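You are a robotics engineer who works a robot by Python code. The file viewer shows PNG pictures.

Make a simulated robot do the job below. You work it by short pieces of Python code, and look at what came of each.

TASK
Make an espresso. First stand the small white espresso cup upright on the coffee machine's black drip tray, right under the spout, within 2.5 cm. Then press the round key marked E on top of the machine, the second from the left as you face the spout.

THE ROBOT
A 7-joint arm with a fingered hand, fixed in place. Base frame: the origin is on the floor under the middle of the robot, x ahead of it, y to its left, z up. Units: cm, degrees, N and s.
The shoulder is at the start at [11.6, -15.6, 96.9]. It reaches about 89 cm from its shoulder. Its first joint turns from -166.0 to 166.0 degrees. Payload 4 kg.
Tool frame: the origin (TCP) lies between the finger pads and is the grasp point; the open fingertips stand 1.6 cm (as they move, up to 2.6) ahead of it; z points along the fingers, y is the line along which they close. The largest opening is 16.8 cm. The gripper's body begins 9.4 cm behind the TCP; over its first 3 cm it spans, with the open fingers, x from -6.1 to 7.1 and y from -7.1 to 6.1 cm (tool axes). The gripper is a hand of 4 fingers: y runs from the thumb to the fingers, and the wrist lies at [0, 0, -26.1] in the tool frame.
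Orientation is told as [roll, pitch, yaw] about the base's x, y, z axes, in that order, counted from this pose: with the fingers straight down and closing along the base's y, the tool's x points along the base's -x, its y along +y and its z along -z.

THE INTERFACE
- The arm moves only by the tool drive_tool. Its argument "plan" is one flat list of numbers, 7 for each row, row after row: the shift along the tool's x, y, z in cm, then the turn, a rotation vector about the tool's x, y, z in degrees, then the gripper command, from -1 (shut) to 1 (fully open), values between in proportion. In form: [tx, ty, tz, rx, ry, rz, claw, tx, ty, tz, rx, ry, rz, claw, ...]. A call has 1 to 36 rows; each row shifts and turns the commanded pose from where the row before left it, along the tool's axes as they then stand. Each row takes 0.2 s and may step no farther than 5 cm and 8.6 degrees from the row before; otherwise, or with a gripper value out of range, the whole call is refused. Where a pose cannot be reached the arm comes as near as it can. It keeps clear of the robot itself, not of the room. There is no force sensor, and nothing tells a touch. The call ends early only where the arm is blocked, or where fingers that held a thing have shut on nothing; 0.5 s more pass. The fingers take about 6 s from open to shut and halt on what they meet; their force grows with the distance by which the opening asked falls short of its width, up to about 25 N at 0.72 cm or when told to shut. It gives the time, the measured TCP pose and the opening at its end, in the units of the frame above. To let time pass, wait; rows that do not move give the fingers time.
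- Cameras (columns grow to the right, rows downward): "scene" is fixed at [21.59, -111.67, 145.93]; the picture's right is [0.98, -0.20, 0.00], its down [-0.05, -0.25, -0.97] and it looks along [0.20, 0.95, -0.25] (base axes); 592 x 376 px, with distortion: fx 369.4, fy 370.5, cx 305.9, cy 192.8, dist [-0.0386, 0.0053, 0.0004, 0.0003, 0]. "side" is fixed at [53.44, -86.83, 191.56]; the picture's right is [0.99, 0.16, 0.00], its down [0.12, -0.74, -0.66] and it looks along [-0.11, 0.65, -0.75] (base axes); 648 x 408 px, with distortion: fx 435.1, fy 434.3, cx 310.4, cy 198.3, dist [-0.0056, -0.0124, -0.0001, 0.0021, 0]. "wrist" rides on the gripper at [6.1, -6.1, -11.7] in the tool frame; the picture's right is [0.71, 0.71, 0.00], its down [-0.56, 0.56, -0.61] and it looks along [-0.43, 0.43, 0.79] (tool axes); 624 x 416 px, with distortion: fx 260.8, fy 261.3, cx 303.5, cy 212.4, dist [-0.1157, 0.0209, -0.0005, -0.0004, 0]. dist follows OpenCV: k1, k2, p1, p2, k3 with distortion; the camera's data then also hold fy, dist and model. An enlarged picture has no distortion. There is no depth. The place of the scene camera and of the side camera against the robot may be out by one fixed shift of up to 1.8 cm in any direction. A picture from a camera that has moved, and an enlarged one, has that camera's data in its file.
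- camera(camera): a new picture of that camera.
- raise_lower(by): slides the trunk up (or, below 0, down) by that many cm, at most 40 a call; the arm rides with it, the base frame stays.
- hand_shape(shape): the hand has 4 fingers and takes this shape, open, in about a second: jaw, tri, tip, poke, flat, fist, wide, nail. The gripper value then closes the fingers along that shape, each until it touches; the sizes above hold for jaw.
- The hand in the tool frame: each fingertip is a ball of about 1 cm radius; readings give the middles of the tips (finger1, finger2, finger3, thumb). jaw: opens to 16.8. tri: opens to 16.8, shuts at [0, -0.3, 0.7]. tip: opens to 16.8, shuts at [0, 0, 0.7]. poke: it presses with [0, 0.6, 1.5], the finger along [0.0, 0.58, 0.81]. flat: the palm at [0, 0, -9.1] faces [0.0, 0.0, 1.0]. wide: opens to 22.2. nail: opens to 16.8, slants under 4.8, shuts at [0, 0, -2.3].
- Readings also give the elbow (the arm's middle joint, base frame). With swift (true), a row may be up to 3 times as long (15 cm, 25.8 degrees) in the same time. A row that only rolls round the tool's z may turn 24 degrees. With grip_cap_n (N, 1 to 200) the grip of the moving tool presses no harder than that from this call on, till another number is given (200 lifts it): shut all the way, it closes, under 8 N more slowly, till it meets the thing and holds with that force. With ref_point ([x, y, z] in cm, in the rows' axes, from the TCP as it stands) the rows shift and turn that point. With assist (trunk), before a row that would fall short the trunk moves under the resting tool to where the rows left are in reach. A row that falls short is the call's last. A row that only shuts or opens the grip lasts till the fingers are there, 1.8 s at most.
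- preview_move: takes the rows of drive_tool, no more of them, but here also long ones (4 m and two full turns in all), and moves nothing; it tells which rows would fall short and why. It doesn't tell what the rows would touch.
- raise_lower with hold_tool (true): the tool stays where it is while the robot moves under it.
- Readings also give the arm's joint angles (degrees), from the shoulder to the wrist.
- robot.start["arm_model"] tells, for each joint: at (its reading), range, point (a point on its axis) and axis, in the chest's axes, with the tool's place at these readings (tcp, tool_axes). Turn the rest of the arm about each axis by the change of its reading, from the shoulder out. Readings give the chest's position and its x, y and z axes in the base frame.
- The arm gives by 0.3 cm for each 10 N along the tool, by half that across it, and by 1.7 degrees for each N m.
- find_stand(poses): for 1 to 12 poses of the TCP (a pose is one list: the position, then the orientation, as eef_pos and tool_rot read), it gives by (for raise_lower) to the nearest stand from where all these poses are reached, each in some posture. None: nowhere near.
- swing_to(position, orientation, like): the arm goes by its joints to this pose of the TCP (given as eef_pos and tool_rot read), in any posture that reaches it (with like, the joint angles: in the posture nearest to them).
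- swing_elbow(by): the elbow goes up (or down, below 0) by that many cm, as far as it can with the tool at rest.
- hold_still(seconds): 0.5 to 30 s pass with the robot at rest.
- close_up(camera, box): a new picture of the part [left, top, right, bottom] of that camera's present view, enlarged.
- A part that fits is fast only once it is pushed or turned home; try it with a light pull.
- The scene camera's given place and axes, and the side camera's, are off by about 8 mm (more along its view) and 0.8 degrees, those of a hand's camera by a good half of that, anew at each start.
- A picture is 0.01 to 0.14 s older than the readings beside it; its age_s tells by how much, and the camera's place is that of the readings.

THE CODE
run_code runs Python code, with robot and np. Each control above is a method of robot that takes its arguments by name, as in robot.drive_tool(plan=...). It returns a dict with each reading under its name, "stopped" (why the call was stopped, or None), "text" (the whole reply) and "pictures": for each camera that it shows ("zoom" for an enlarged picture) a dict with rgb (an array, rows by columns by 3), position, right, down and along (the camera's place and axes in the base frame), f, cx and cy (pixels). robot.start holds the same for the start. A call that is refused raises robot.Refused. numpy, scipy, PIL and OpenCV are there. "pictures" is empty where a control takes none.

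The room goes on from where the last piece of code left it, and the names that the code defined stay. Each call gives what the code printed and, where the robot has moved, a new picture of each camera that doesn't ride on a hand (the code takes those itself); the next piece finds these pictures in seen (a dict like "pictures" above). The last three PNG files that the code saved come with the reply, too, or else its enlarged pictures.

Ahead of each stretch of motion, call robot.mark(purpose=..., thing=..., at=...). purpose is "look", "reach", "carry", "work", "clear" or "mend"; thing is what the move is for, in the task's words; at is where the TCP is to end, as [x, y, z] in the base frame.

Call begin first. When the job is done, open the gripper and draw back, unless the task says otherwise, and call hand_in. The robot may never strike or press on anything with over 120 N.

Request:
begin()

```text
The code runs in /workdir/runs/start0.
clock: 0.0
eef_pos: [38.26, -17.75, 108.85]
tool_rot: [0.0, 0.0, 0.0]
gripper_width: 16.78
shape: jaw
fingertips: [[9.32, 0.03, 0.67], [0.05, 9.27, 0.76], [-9.28, 0.01, 0.72], [-0.03, -9.26, 0.72]]
joint angles: [70.4, -54.9, -8.6, 98.6, -42.2, 90.0, -63.3]
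elbow: [11.21, -15.64, 131.28]
trunk travel left (down, up): [-53.3, 5.7]
chest position: [-0.07, -0.01, 104.88]
chest axes: [[1.0, 0.0, 0.0], [0.0, 1.0, 0.0], [0.0, 0.0, 1.0]]
at 0 s; pictures: scene, side
```

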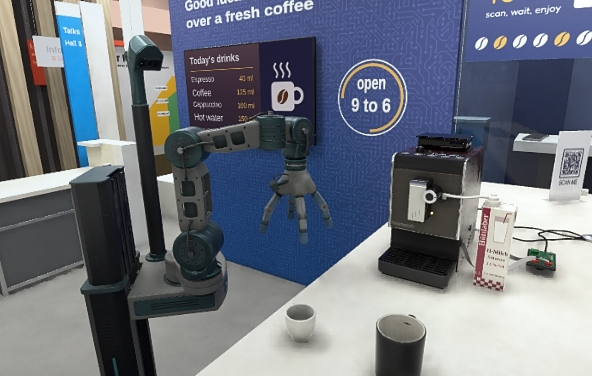

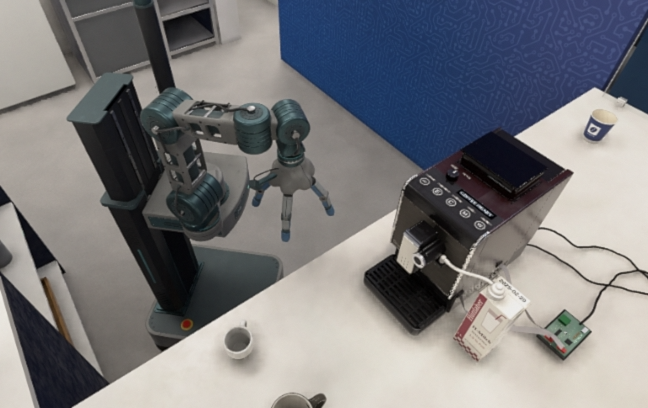

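```python
from PIL import Image
import json
print(robot.start.keys())
print(robot.start['arm_model'])
for k,v in robot.start['pictures'].items():
    print(k,{a:b for a,b in v.items() if a!='rgb'})
Z={}
def zoom(cam,box,name):
    r=robot.close_up(camera=cam,box=box)
    p=r['pictures']['zoom']
    Z[name]=p
    Image.fromarray(p['rgb']).save(name+'.png')
    print(name,p['rgb'].shape,{a:b for a,b in p.items() if a!='rgb'})
    return p
zoom('side',[350,150,530,345],'s_mach')
zoom('scene',[360,130,520,300],'c_mach')
r=robot.camera(camera='wrist'); W0=r['pictures']['wrist']; Image.fromarray(W0['rgb']).save('w0.png')
print({a:b for a,b in W0.items() if a!='rgb'})
```

```text
dict_keys(['stopped', 'text', 'clock', 'eef_pos', 'tool_rot', 'gripper_width', 'shape', 'fingertips', 'joint angles', 'elbow', 'trunk travel left (down, up)', 'chest position', 'chest axes', 'pictures', 'arm_model'])
{'at': [70.39, -54.9, -8.64, 98.64, -42.21, 90.0, -63.28], 'range': [[-164.0, 164.0], [-135.0, 135.0], [-84.0, 118.0], [2.0, 147.0], [-84.0, 84.0], [-115.0, 115.0], [-172.0, 172.0]], 'point': [[6.0, 0.0, -15.97], [11.57, -15.63, -7.97], [11.57, -15.63, 0.01], [11.2, -15.53, 26.48], [31.58, -21.18, 30.07], [38.27, -17.81, 30.07], [38.27, -17.81, 23.07]], 'axis': [[0.0, 0.0, -1.0], [0.0, 0.0, -1.0], [0.2671, 0.9637, 0.0], [0.2671, 0.9637, 0.0], [0.0, 0.0, -1.0], [-0.4496, 0.8933, -0.0001], [0.0, 0.0, -1.0]], 'slides': [False, False, False, False, False, False, False], 'tcp': [38.27, -17.81, 3.99], 'tool_axes': [[-1.0, 0.0, 0.0], [0.0, 1.0, 0.0], [0.0, 0.0, -1.0]]}
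scene {'position': array([  21.59, -111.67,  145.93]), 'right': array([ 0.9794, -0.2018,  0.    ]), 'down': array([-0.0512, -0.2484, -0.9673]), 'along': array([ 0.1952,  0.9474, -0.2536]), 'f': 369.4, 'cx': 305.9, 'cy': 192.8, 'fy': 370.5, 'dist': array([-0.0386,  0.0053,  0.0004,  0.0003,  0.    ]), 'model': 'radial', 'age_s': 0.031}
wrist {'position': array([ 32.01, -23.99, 120.53]), 'right': array([-0.7077,  0.7065,  0.0015]), 'down': array([0.5591, 0.5589, 0.6124]), 'along': array([ 0.4319,  0.4341, -0.7906]), 'f': 260.8, 'cx': 303.5, 'cy': 212.4, 'fy': 261.3, 'dist': array([-0.1157,  0.0209, -0.0005, -0.0004,  0.    ]), 'model': 'radial', 'age_s': 0.039}
side {'position': array([ 53.44, -86.83, 191.56]), 'right': array([0.9874, 0.1585, 0.    ]), 'down': array([ 0.1186, -0.7389, -0.6633]), 'along': array([-0.1051,  0.6549, -0.7484]), 'f': 435.1, 'cx': 310.4, 'cy': 198.3, 'fy': 434.3, 'dist': array([-0.0056, -0.0124, -0.0001,  0.0021,  0.    ]), 'model': 'radial', 'age_s': 0.04}
s_mach (411, 648, 3) {'position': array([ 53.44, -86.83, 191.56]), 'right': array([0.9874, 0.1585, 0.    ]), 'down': array([ 0.1186, -0.7389, -0.6633]), 'along': array([-0.1051,  0.6549, -0.7484]), 'f': 913.3, 'cx': 51.9, 'cy': 101.4, 'age_s': 0.04}
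c_mach (380, 592, 3) {'position': array([  21.59, -111.67,  145.93]), 'right': array([ 0.9794, -0.2018,  0.    ]), 'down': array([-0.0512, -0.2484, -0.9673]), 'along': array([ 0.1952,  0.9474, -0.2536]), 'f': 815.0, 'cx': -3.6, 'cy': 140.2, 'age_s': 0.031}
{'position': array([ 32.01, -23.99, 120.53]), 'right': array([-0.7077,  0.7065,  0.0015]), 'down': array([0.5591, 0.5589, 0.6124]), 'along': array([ 0.4319,  0.4341, -0.7906]), 'f': 260.8, 'cx': 303.5, 'cy': 212.4, 'fy': 261.3, 'dist': array([-0.1157,  0.0209, -0.0005, -0.0004,  0.    ]), 'model': 'radial', 'age_s': 0.039}
at 0 s; pictures: s_mach.png, c_mach.png, w0.png
```

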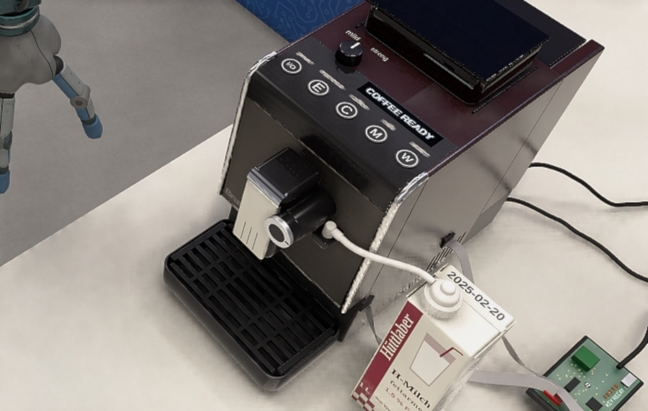

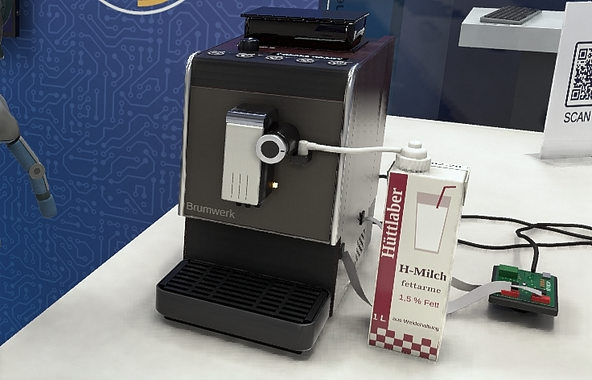

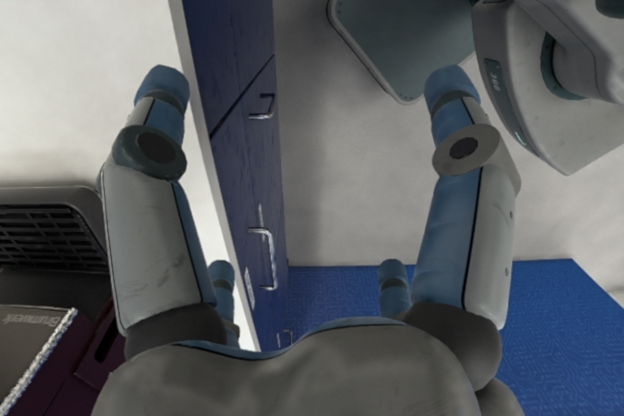

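```python
zoom('side',[195,315,285,372],'s_cup')
zoom('scene',[260,295,345,350],'c_cup')
zoom('side',[235,145,360,250],'s_hand')
```

```text
s_cup (411, 648, 3) {'position': array([ 53.44, -86.83, 191.56]), 'right': array([0.9874, 0.1585, 0.    ]), 'down': array([ 0.1186, -0.7389, -0.6633]), 'along': array([-0.1051,  0.6549, -0.7484]), 'f': 3102.9, 'cx': 828.4, 'cy': -834.6, 'age_s': 0.04}
c_cup (380, 592, 3) {'position': array([  21.59, -111.67,  145.93]), 'right': array([ 0.9794, -0.2018,  0.    ]), 'down': array([-0.0512, -0.2484, -0.9673]), 'along': array([ 0.1952,  0.9474, -0.2536]), 'f': 2521.1, 'cx': 319.5, 'cy': -697.5, 'age_s': 0.031}
s_hand (411, 648, 3) {'position': array([ 53.44, -86.83, 191.56]), 'right': array([0.9874, 0.1585, 0.    ]), 'down': array([ 0.1186, -0.7389, -0.6633]), 'along': array([-0.1051,  0.6549, -0.7484]), 'f': 1697.0, 'cx': 374.6, 'cy': 208.3, 'age_s': 0.04}
at 0 s; pictures: s_cup.png, c_cup.png, s_hand.png
```

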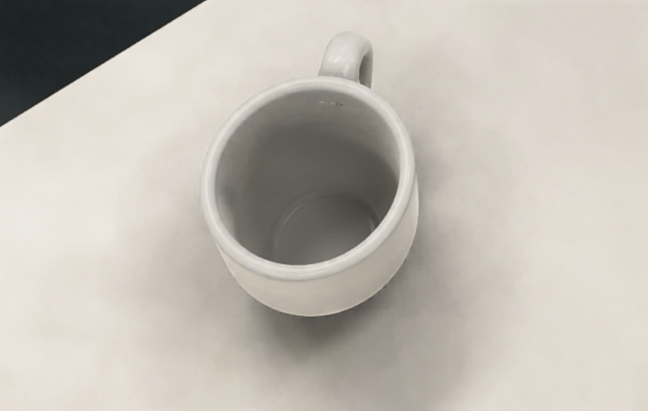

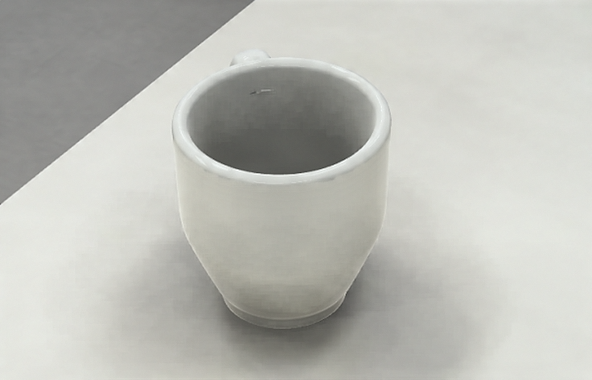

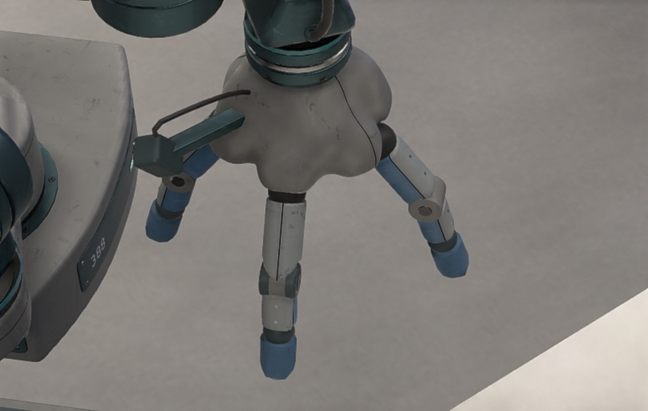

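```python
zoom('scene',[370,170,470,235],'c_spout')
zoom('scene',[370,230,470,295],'c_tray')
zoom('side',[355,240,465,340],'s_tray')
```

```text
c_spout (380, 592, 3) {'position': array([  21.59, -111.67,  145.93]), 'right': array([ 0.9794, -0.2018,  0.    ]), 'down': array([-0.0512, -0.2484, -0.9673]), 'along': array([ 0.1952,  0.9474, -0.2536]), 'f': 2144.8, 'cx': -370.3, 'cy': 133.3, 'age_s': 0.031}
c_tray (380, 592, 3) {'position': array([  21.59, -111.67,  145.93]), 'right': array([ 0.9794, -0.2018,  0.    ]), 'down': array([-0.0512, -0.2484, -0.9673]), 'along': array([ 0.1952,  0.9474, -0.2536]), 'f': 2133.5, 'cx': -368.1, 'cy': -214.6, 'age_s': 0.031}
s_tray (411, 648, 3) {'position': array([ 53.44, -86.83, 191.56]), 'right': array([0.9874, 0.1585, 0.    ]), 'down': array([ 0.1186, -0.7389, -0.6633]), 'along': array([-0.1051,  0.6549, -0.7484]), 'f': 1781.3, 'cx': -83.4, 'cy': -171.2, 'age_s': 0.04}
at 0 s; pictures: c_spout.png, c_tray.png, s_tray.png
```

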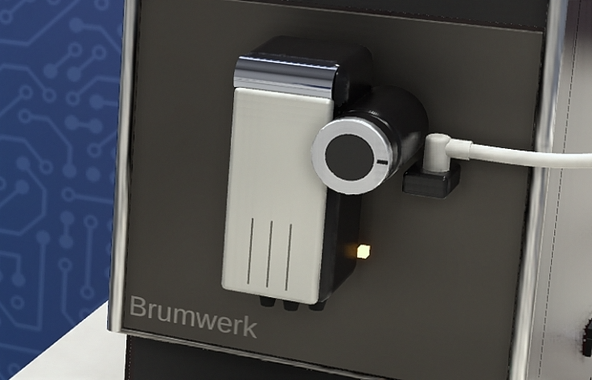

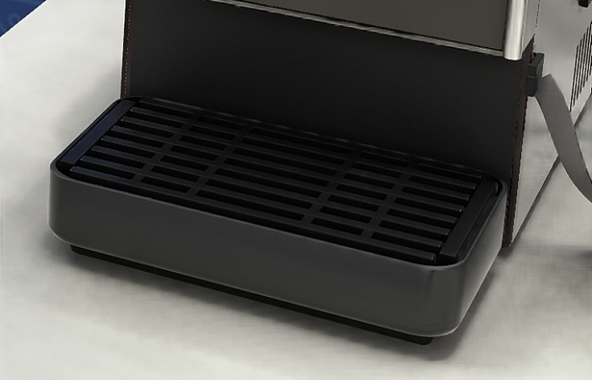

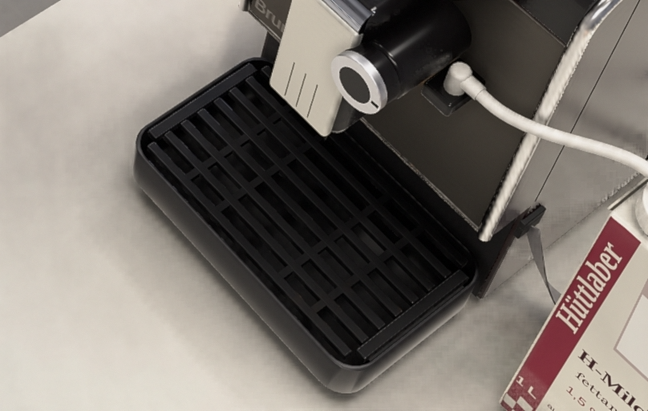

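```python
zoom('scene',[385,130,485,195],'c_keys')
zoom('side',[405,165,505,235],'s_keys')
zoom('scene',[235,160,365,250],'c_hand')
```

```text
c_keys (380, 592, 3) {'position': array([  21.59, -111.67,  145.93]), 'right': array([ 0.9794, -0.2018,  0.    ]), 'down': array([-0.0512, -0.2484, -0.9673]), 'along': array([ 0.1952,  0.9474, -0.2536]), 'f': 2142.0, 'cx': -458.2, 'cy': 367.0, 'age_s': 0.031}
s_keys (411, 648, 3) {'position': array([ 53.44, -86.83, 191.56]), 'right': array([0.9874, 0.1585, 0.    ]), 'down': array([ 0.1186, -0.7389, -0.6633]), 'along': array([-0.1051,  0.6549, -0.7484]), 'f': 2546.5, 'cx': -521.5, 'cy': 195.1, 'age_s': 0.04}
c_hand (380, 592, 3) {'position': array([  21.59, -111.67,  145.93]), 'right': array([ 0.9794, -0.2018,  0.    ]), 'down': array([-0.0512, -0.2484, -0.9673]), 'along': array([ 0.1952,  0.9474, -0.2536]), 'f': 1559.6, 'cx': 321.1, 'cy': 138.1, 'age_s': 0.031}
at 0 s; pictures: c_keys.png, s_keys.png, c_hand.png
```

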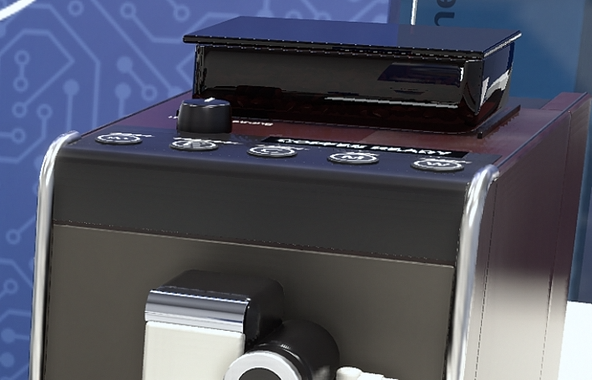

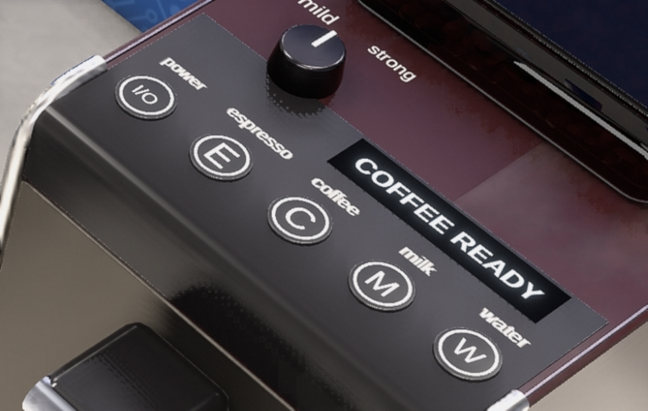

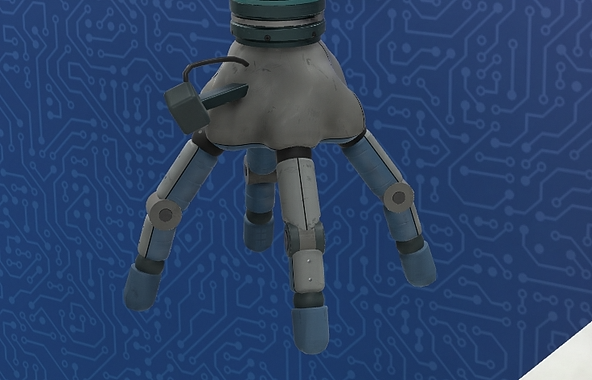

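```python
import cv2
from scipy.spatial.transform import Rotation as Rot
np.set_printoptions(precision=2,suppress=True)
def ray(p,uv):
    if 'dist' in p:
        K=np.array([[p['f'],0,p['cx']],[0,p.get('fy',p['f']),p['cy']],[0,0,1]])
        x,y=cv2.undistortPoints(np.array([[uv]],float),K,np.array(p['dist']))[0,0]
    else:
        x=(uv[0]-p['cx'])/p['f']; y=(uv[1]-p['cy'])/p['f']
    d=p['right']*x+p['down']*y+p['along']
    return np.array(p['position'],float),d/np.linalg.norm(d)
def proj(p,X):
    d=np.array(X,float)-p['position']
    x,y,z=d@p['right'],d@p['down'],d@p['along']
    x/=z;y/=z
    if 'dist' in p:
        k1,k2,p1,p2,k3=p['dist']; r2=x*x+y*y; s=1+k1*r2+k2*r2*r2+k3*r2**3
        x,y=x*s+2*p1*x*y+p2*(r2+2*x*x), y*s+p1*(r2+2*y*y)+2*p2*x*y
    return np.array([p['f']*x+p['cx'],p.get('fy',p['f'])*y+p['cy']])
def tri(*obs):
    A=np.zeros((3,3));b=np.zeros(3);rs=[]
    for p,uv in obs:
        if isinstance(p,str):p=Z[p]
        o,d=ray(p,uv);M=np.eye(3)-np.outer(d,d);A+=M;b+=M@o;rs.append((o,M))
    X=np.linalg.solve(A,b)
    return X,[round(float(np.linalg.norm(M@(X-o))),2) for o,M in rs]
def onz(p,uv,z):
    if isinstance(p,str):p=Z[p]
    o,d=ray(p,uv);return o+d*(z-o[2])/d[2]
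R0=np.diag([-1.,1,-1])
def Rof(rpy): return Rot.from_euler('xyz',rpy,degrees=True).as_matrix()@R0
def rpyof(R): return Rot.from_matrix(R@R0.T).as_euler('xyz',degrees=True)
st=robot.start
tips=np.array(st['eef_pos'])+np.array(st['fingertips'])@Rof(st['tool_rot']).T
for t in tips: print(t,proj(Z['s_hand'],t),proj(Z['c_hand'],t),proj(W0,t))
print('f1',tri(('s_hand',(161,226)),('c_hand',(139,295))))
print('f3',tri(('s_hand',(452,262)),('c_hand',(421,271))))
print('th',tri(('s_hand',(278,362)),('c_hand',(311,337))))
for n,a,b in [('P',(145,96),(119,138)),('E',(220,156),(194,144)),('C',(300,219),(272,151)),('M',(381,284),(353,157)),('W',(468,352),(438,164)),('knob',(312,46),(204,102))]:
    print(n,tri(('s_keys',a),('c_keys',b)))
print('cup rim',tri(('s_cup',(308,178)),('c_cup',(281,121))))
print('handle',tri(('s_cup',(348,42)),('c_cup',(250,54))))
print('spout plate BL',tri(('s_tray',(271,84)),('c_spout',(222,288))))
print('spout plate BR',tri(('s_tray',(325,136)),('c_spout',(316,304))))
print('dial',tri(('s_tray',(354,84)),('c_spout',(350,156))))
print('rail bottom R',tri(('s_tray',(485,239)),('c_tray',(513,58))))
print('grid FL',tri(('s_tray',(149,132)),('c_tray',(59,162))))
print('grid FR',tri(('s_tray',(364,359)),('c_tray',(453,257))))
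print('grid BR',tri(('s_tray',(468,277)),('c_tray',(498,182))))
print('grid BL',tri(('s_tray',(250,64)),('c_tray',(123,100))))
```

```text
[ 28.94 -17.72 108.18] [170.82 228.85] [137.71 337.73] [447.56  85.65]
[ 38.21  -8.48 108.09] [336.07 144.56] [257.   280.79] [390.51 272.49]
[ 47.54 -17.74 108.13] [454.9  264.53] [418.32 317.22] [215.78 273.44]
[ 38.29 -27.01 108.13] [284.53 361.9 ] [308.89 384.13] [159.41  86.09]
f1 (array([ 29.12, -20.58, 111.99]), [0.28, 0.28])
f3 (array([ 47.26, -20.68, 112.24]), [0.43, 0.43])
th (array([ 38.26, -29.61, 111.99]), [0.39, 0.39])
P (array([ 65.29, -26.39, 131.78]), [0.58, 0.58])
E (array([ 67.61, -28.71, 131.81]), [0.59, 0.59])
C (array([ 69.98, -30.99, 131.78]), [0.61, 0.61])
M (array([ 72.27, -33.32, 131.84]), [0.61, 0.61])
W (array([ 74.64, -35.61, 131.85]), [0.61, 0.61])
knob (array([ 70.4 , -24.34, 132.93]), [0.65, 0.65])
cup rim (array([ 32.92, -52.89, 107.39]), [0.3, 0.3])
handle (array([ 32.84, -48.49, 106.8 ]), [0.28, 0.28])
spout plate BL (array([ 62.52, -35.43, 117.46]), [0.57, 0.57])
spout plate BR (array([ 65.21, -38.06, 117.5 ]), [0.52, 0.52])
dial (array([ 65.4 , -39.31, 123.94]), [0.54, 0.54])
rail bottom R (array([ 73.65, -39.71, 113.03]), [0.65, 0.65])
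grid FL (array([ 57.34, -32.22, 106.59]), [0.54, 0.54])
grid FR (array([ 69.  , -43.81, 106.69]), [0.59, 0.59])
grid BR (array([ 74.33, -38.55, 106.97]), [0.56, 0.56])
grid BL (array([ 62.68, -26.93, 106.81]), [0.55, 0.55])
at 0 s; pictures: none, as the robot has not moved
```

```python
def zoom(cam,box,name,save=True):
    r=robot.close_up(camera=cam,box=box)
    p=r['pictures']['zoom']
    Z[name]=p
    if save: Image.fromarray(p['rgb']).save(name+'.png')
    return p
def show(name,pts=[],scale=2,out=None,gamma=1.0,lines=[],crop=None):
    p=Z[name] if isinstance(name,str) else name
    im=(255*(p['rgb']/255.)**gamma).astype(np.uint8)
    im=cv2.resize(im,None,fx=scale,fy=scale,interpolation=cv2.INTER_CUBIC)
    f=lambda q:(int(round((q[0]+.5)*scale-.5)),int(round((q[1]+.5)*scale-.5)))
    for q in pts:
        if np.all(np.abs(q)<5000): cv2.drawMarker(im,f(q),(255,0,0),cv2.MARKER_CROSS,9,1)
    for L in lines:
        L=np.array([f(q) for q in L if np.all(np.abs(q)<5000)],np.int32)
        if len(L)>1: cv2.polylines(im,[L],False,(0,255,0),1,cv2.LINE_AA)
    if crop: im=im[crop[1]*scale:crop[3]*scale,crop[0]*scale:crop[2]*scale]
    Image.fromarray(im).save((out or name+'_x')+'.png')
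zoom('scene',[250,180,345,248],'c_hand2',False); show('c_hand2',gamma=.7)
zoom('side',[245,172,345,245],'s_hand2',False); show('s_hand2',gamma=.8)
Z['w0']=W0; show('w0',gamma=.6)
```

```text
at 0 s; pictures: c_hand2_x.png, s_hand2_x.png, w0_x.png
```

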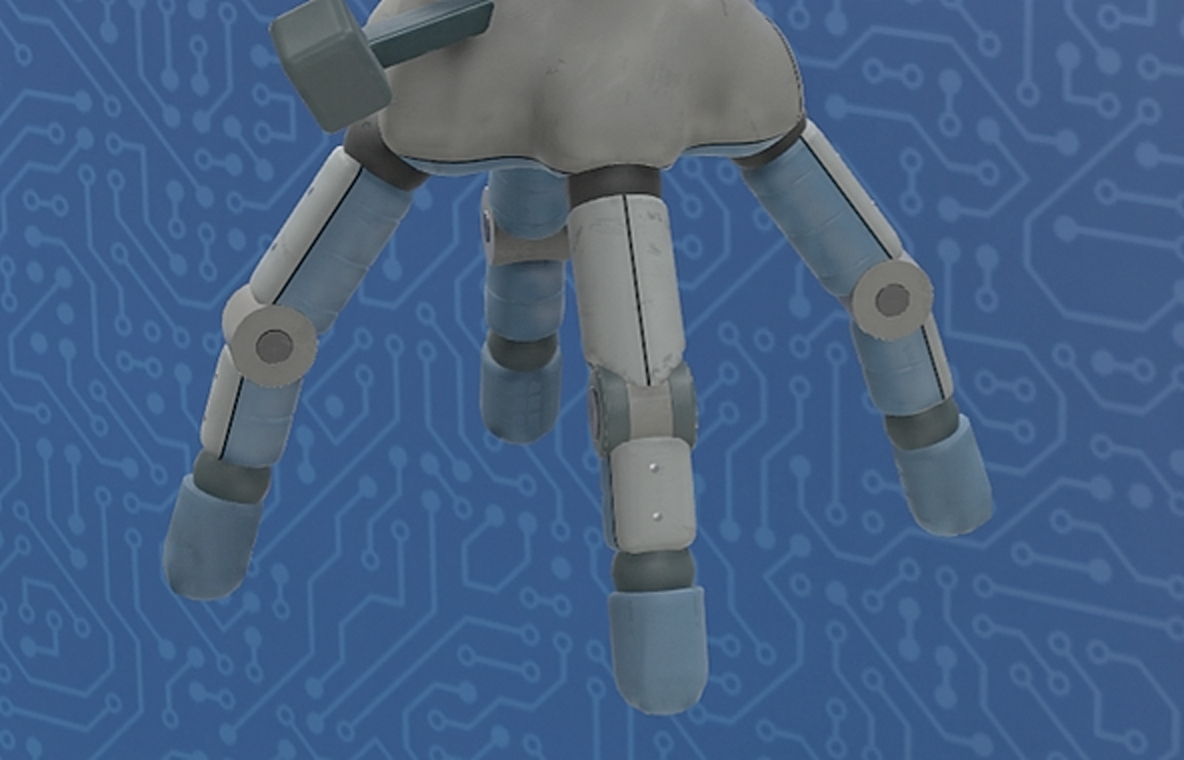

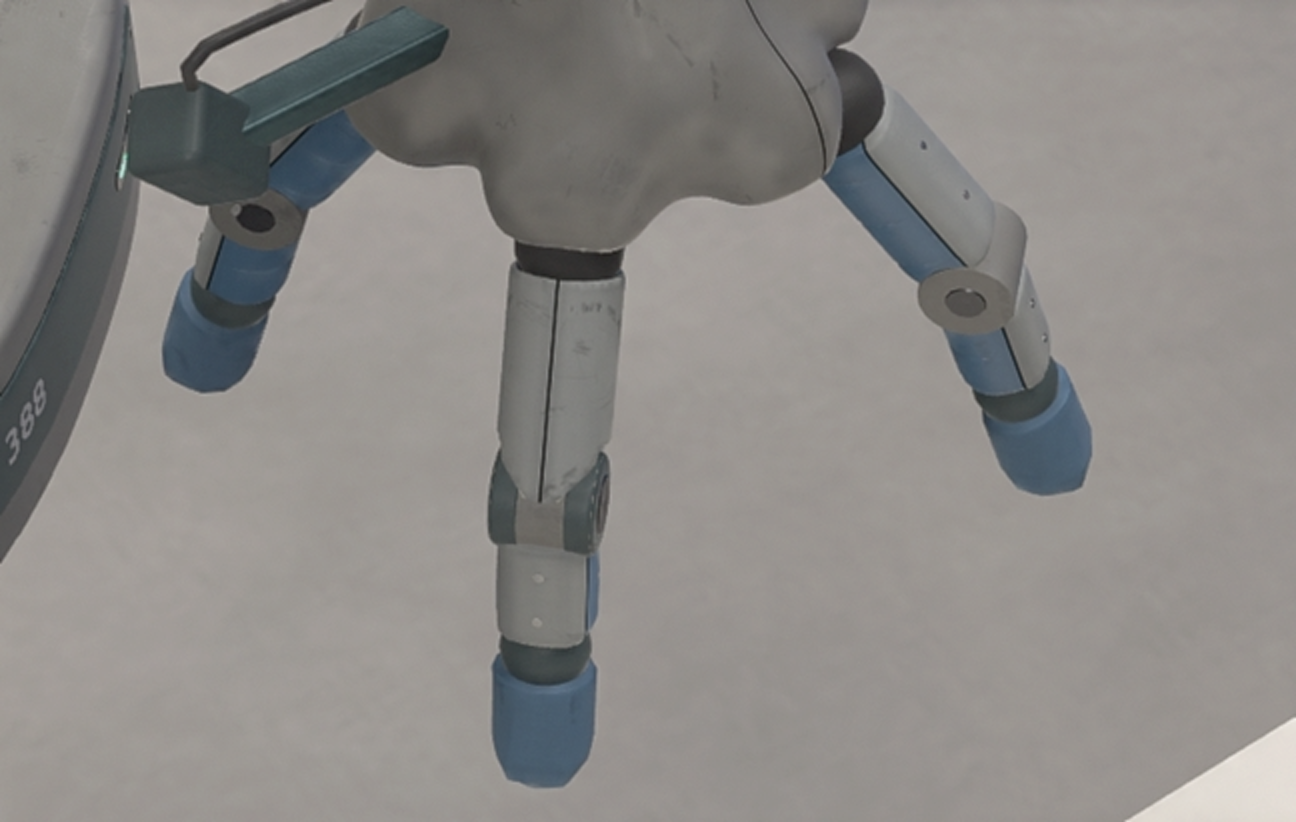

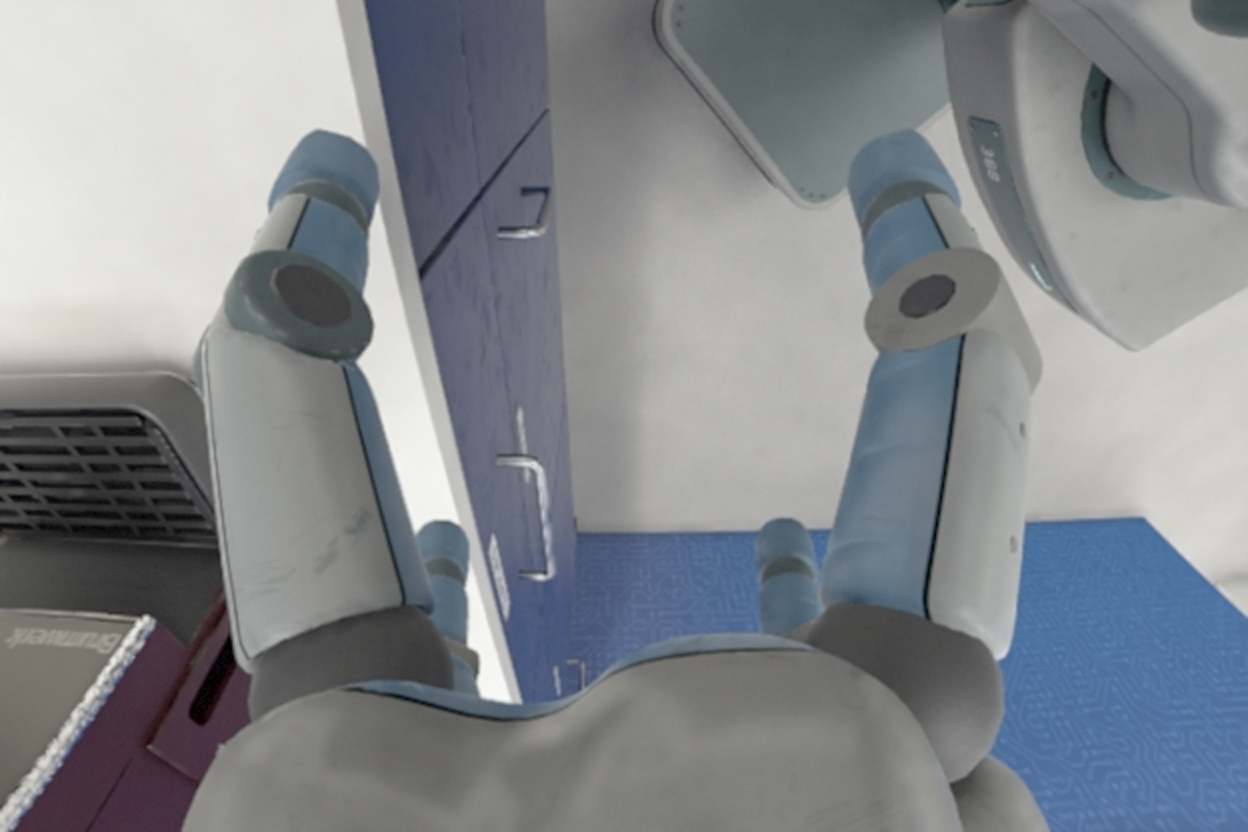

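```python
Z['c0']=robot.start['pictures']['scene'];Z['s0']=robot.start['pictures']['side']
show('c0',scale=3,gamma=.7);show('s0',scale=3,gamma=.7)
show('w0',scale=6,gamma=.5,crop=[0,170,140,416])
```

```text
at 0 s; pictures: c0_x.png, s0_x.png, w0_x.png
```

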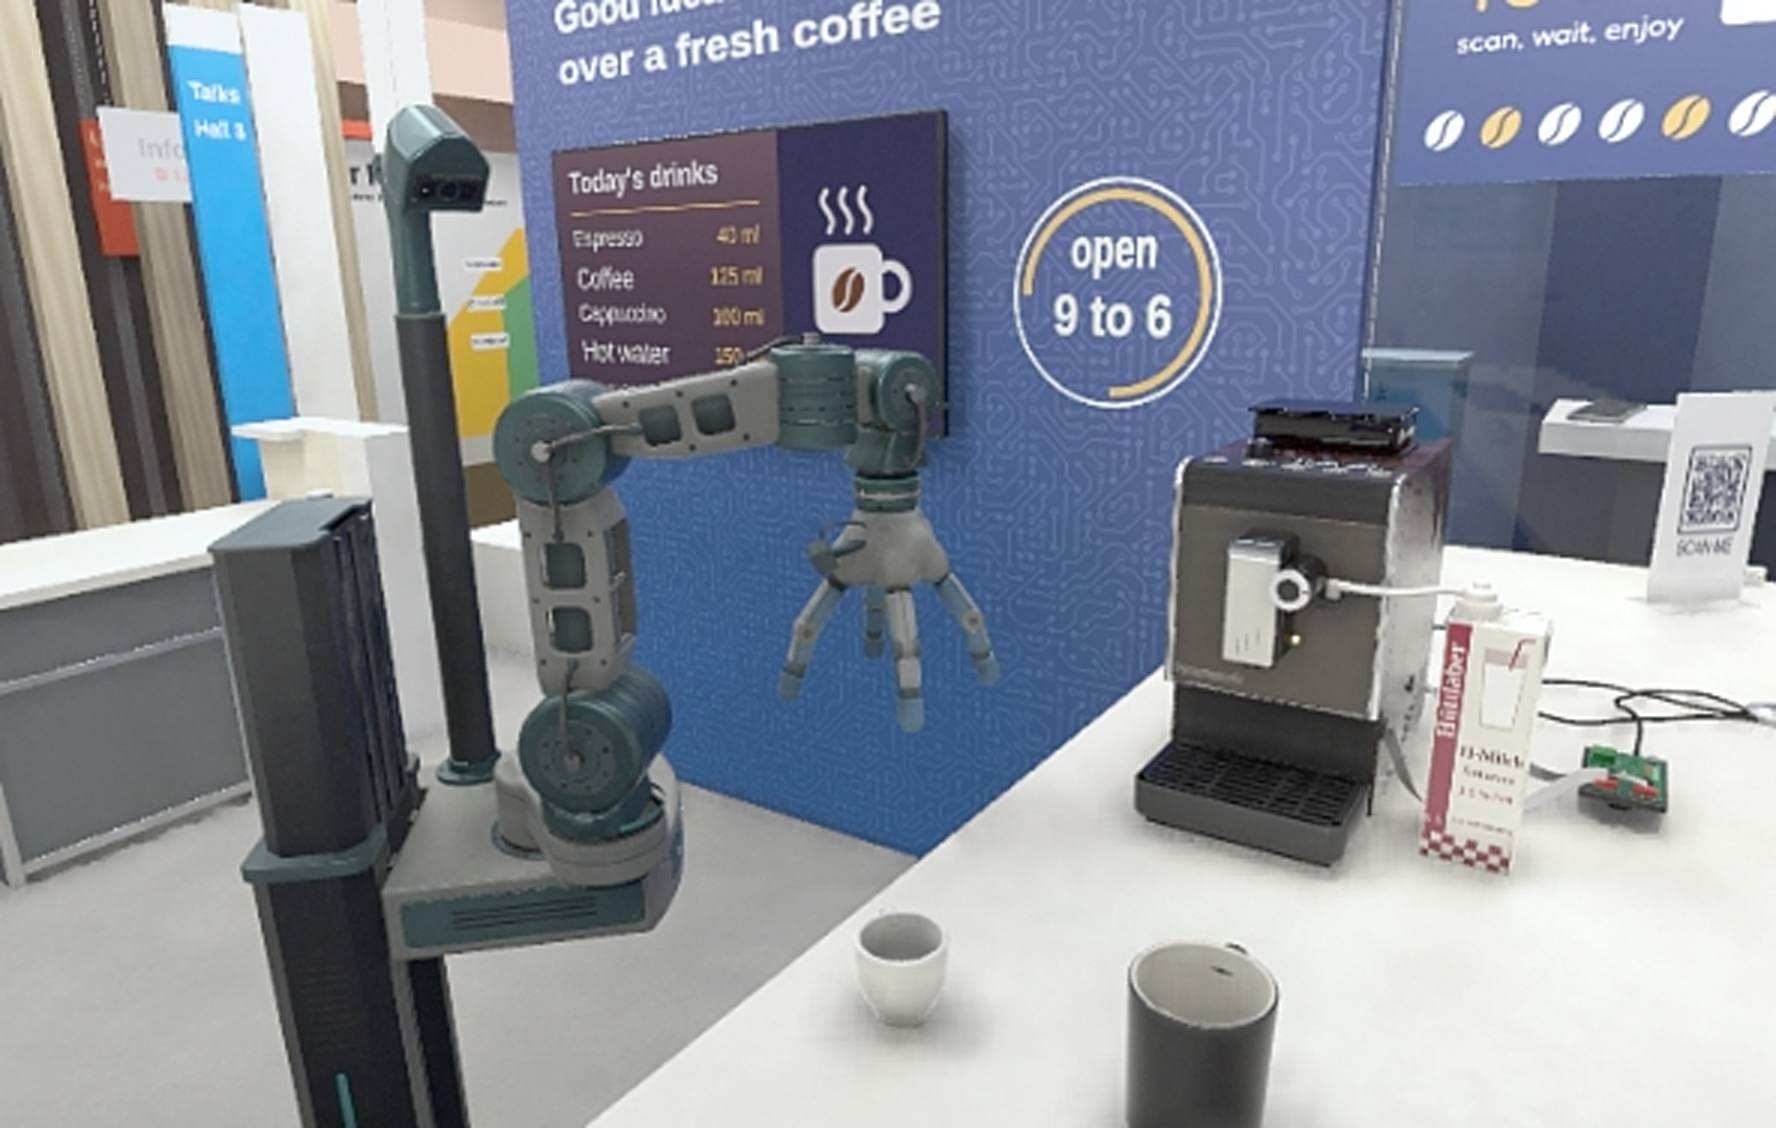

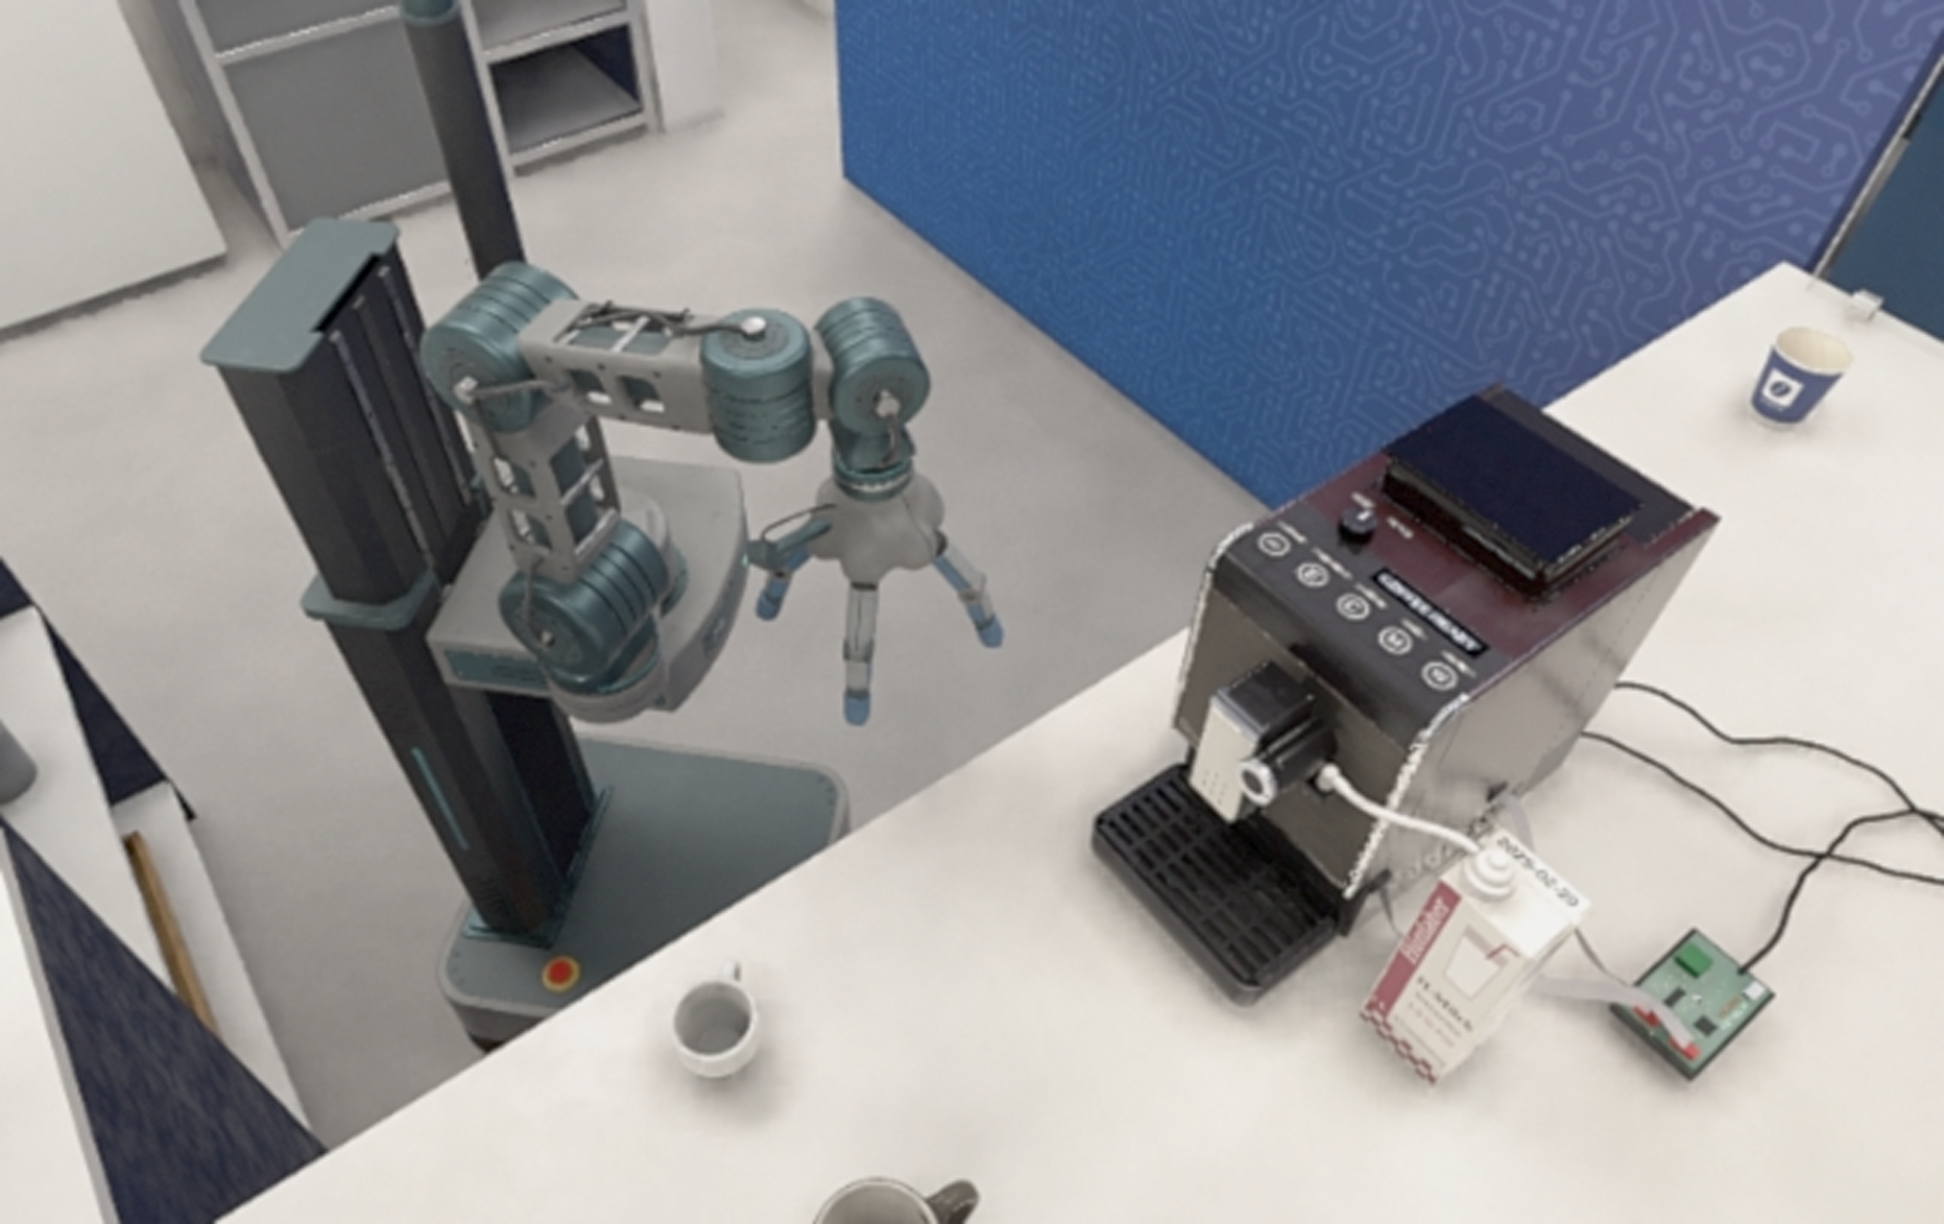

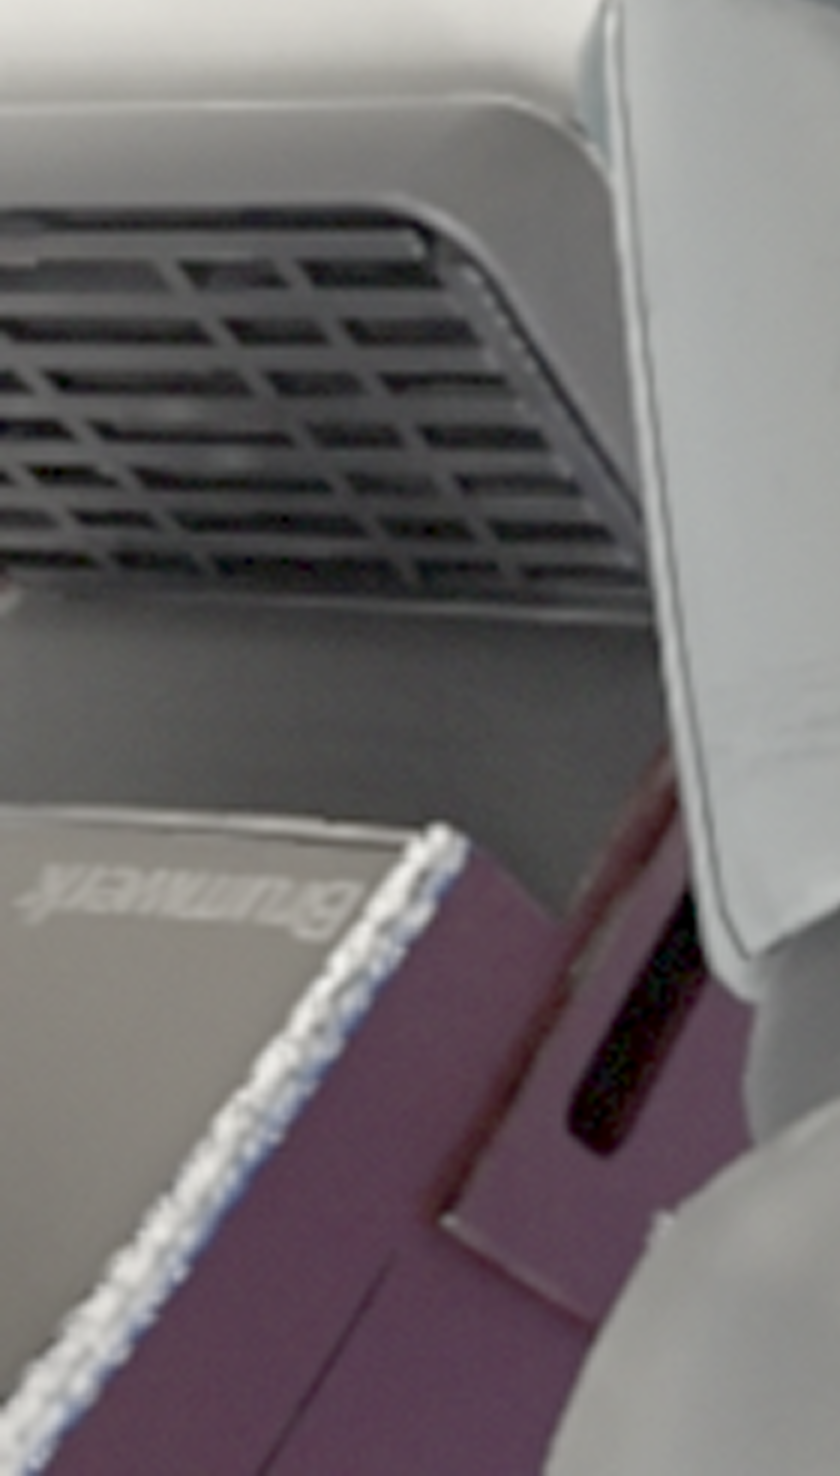

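```python
show('c_tray',gamma=.45);show('s_tray',gamma=.45);show('c_spout',gamma=.5)
```

```text
at 0 s; pictures: c_tray_x.png, s_tray_x.png, c_spout_x.png
```

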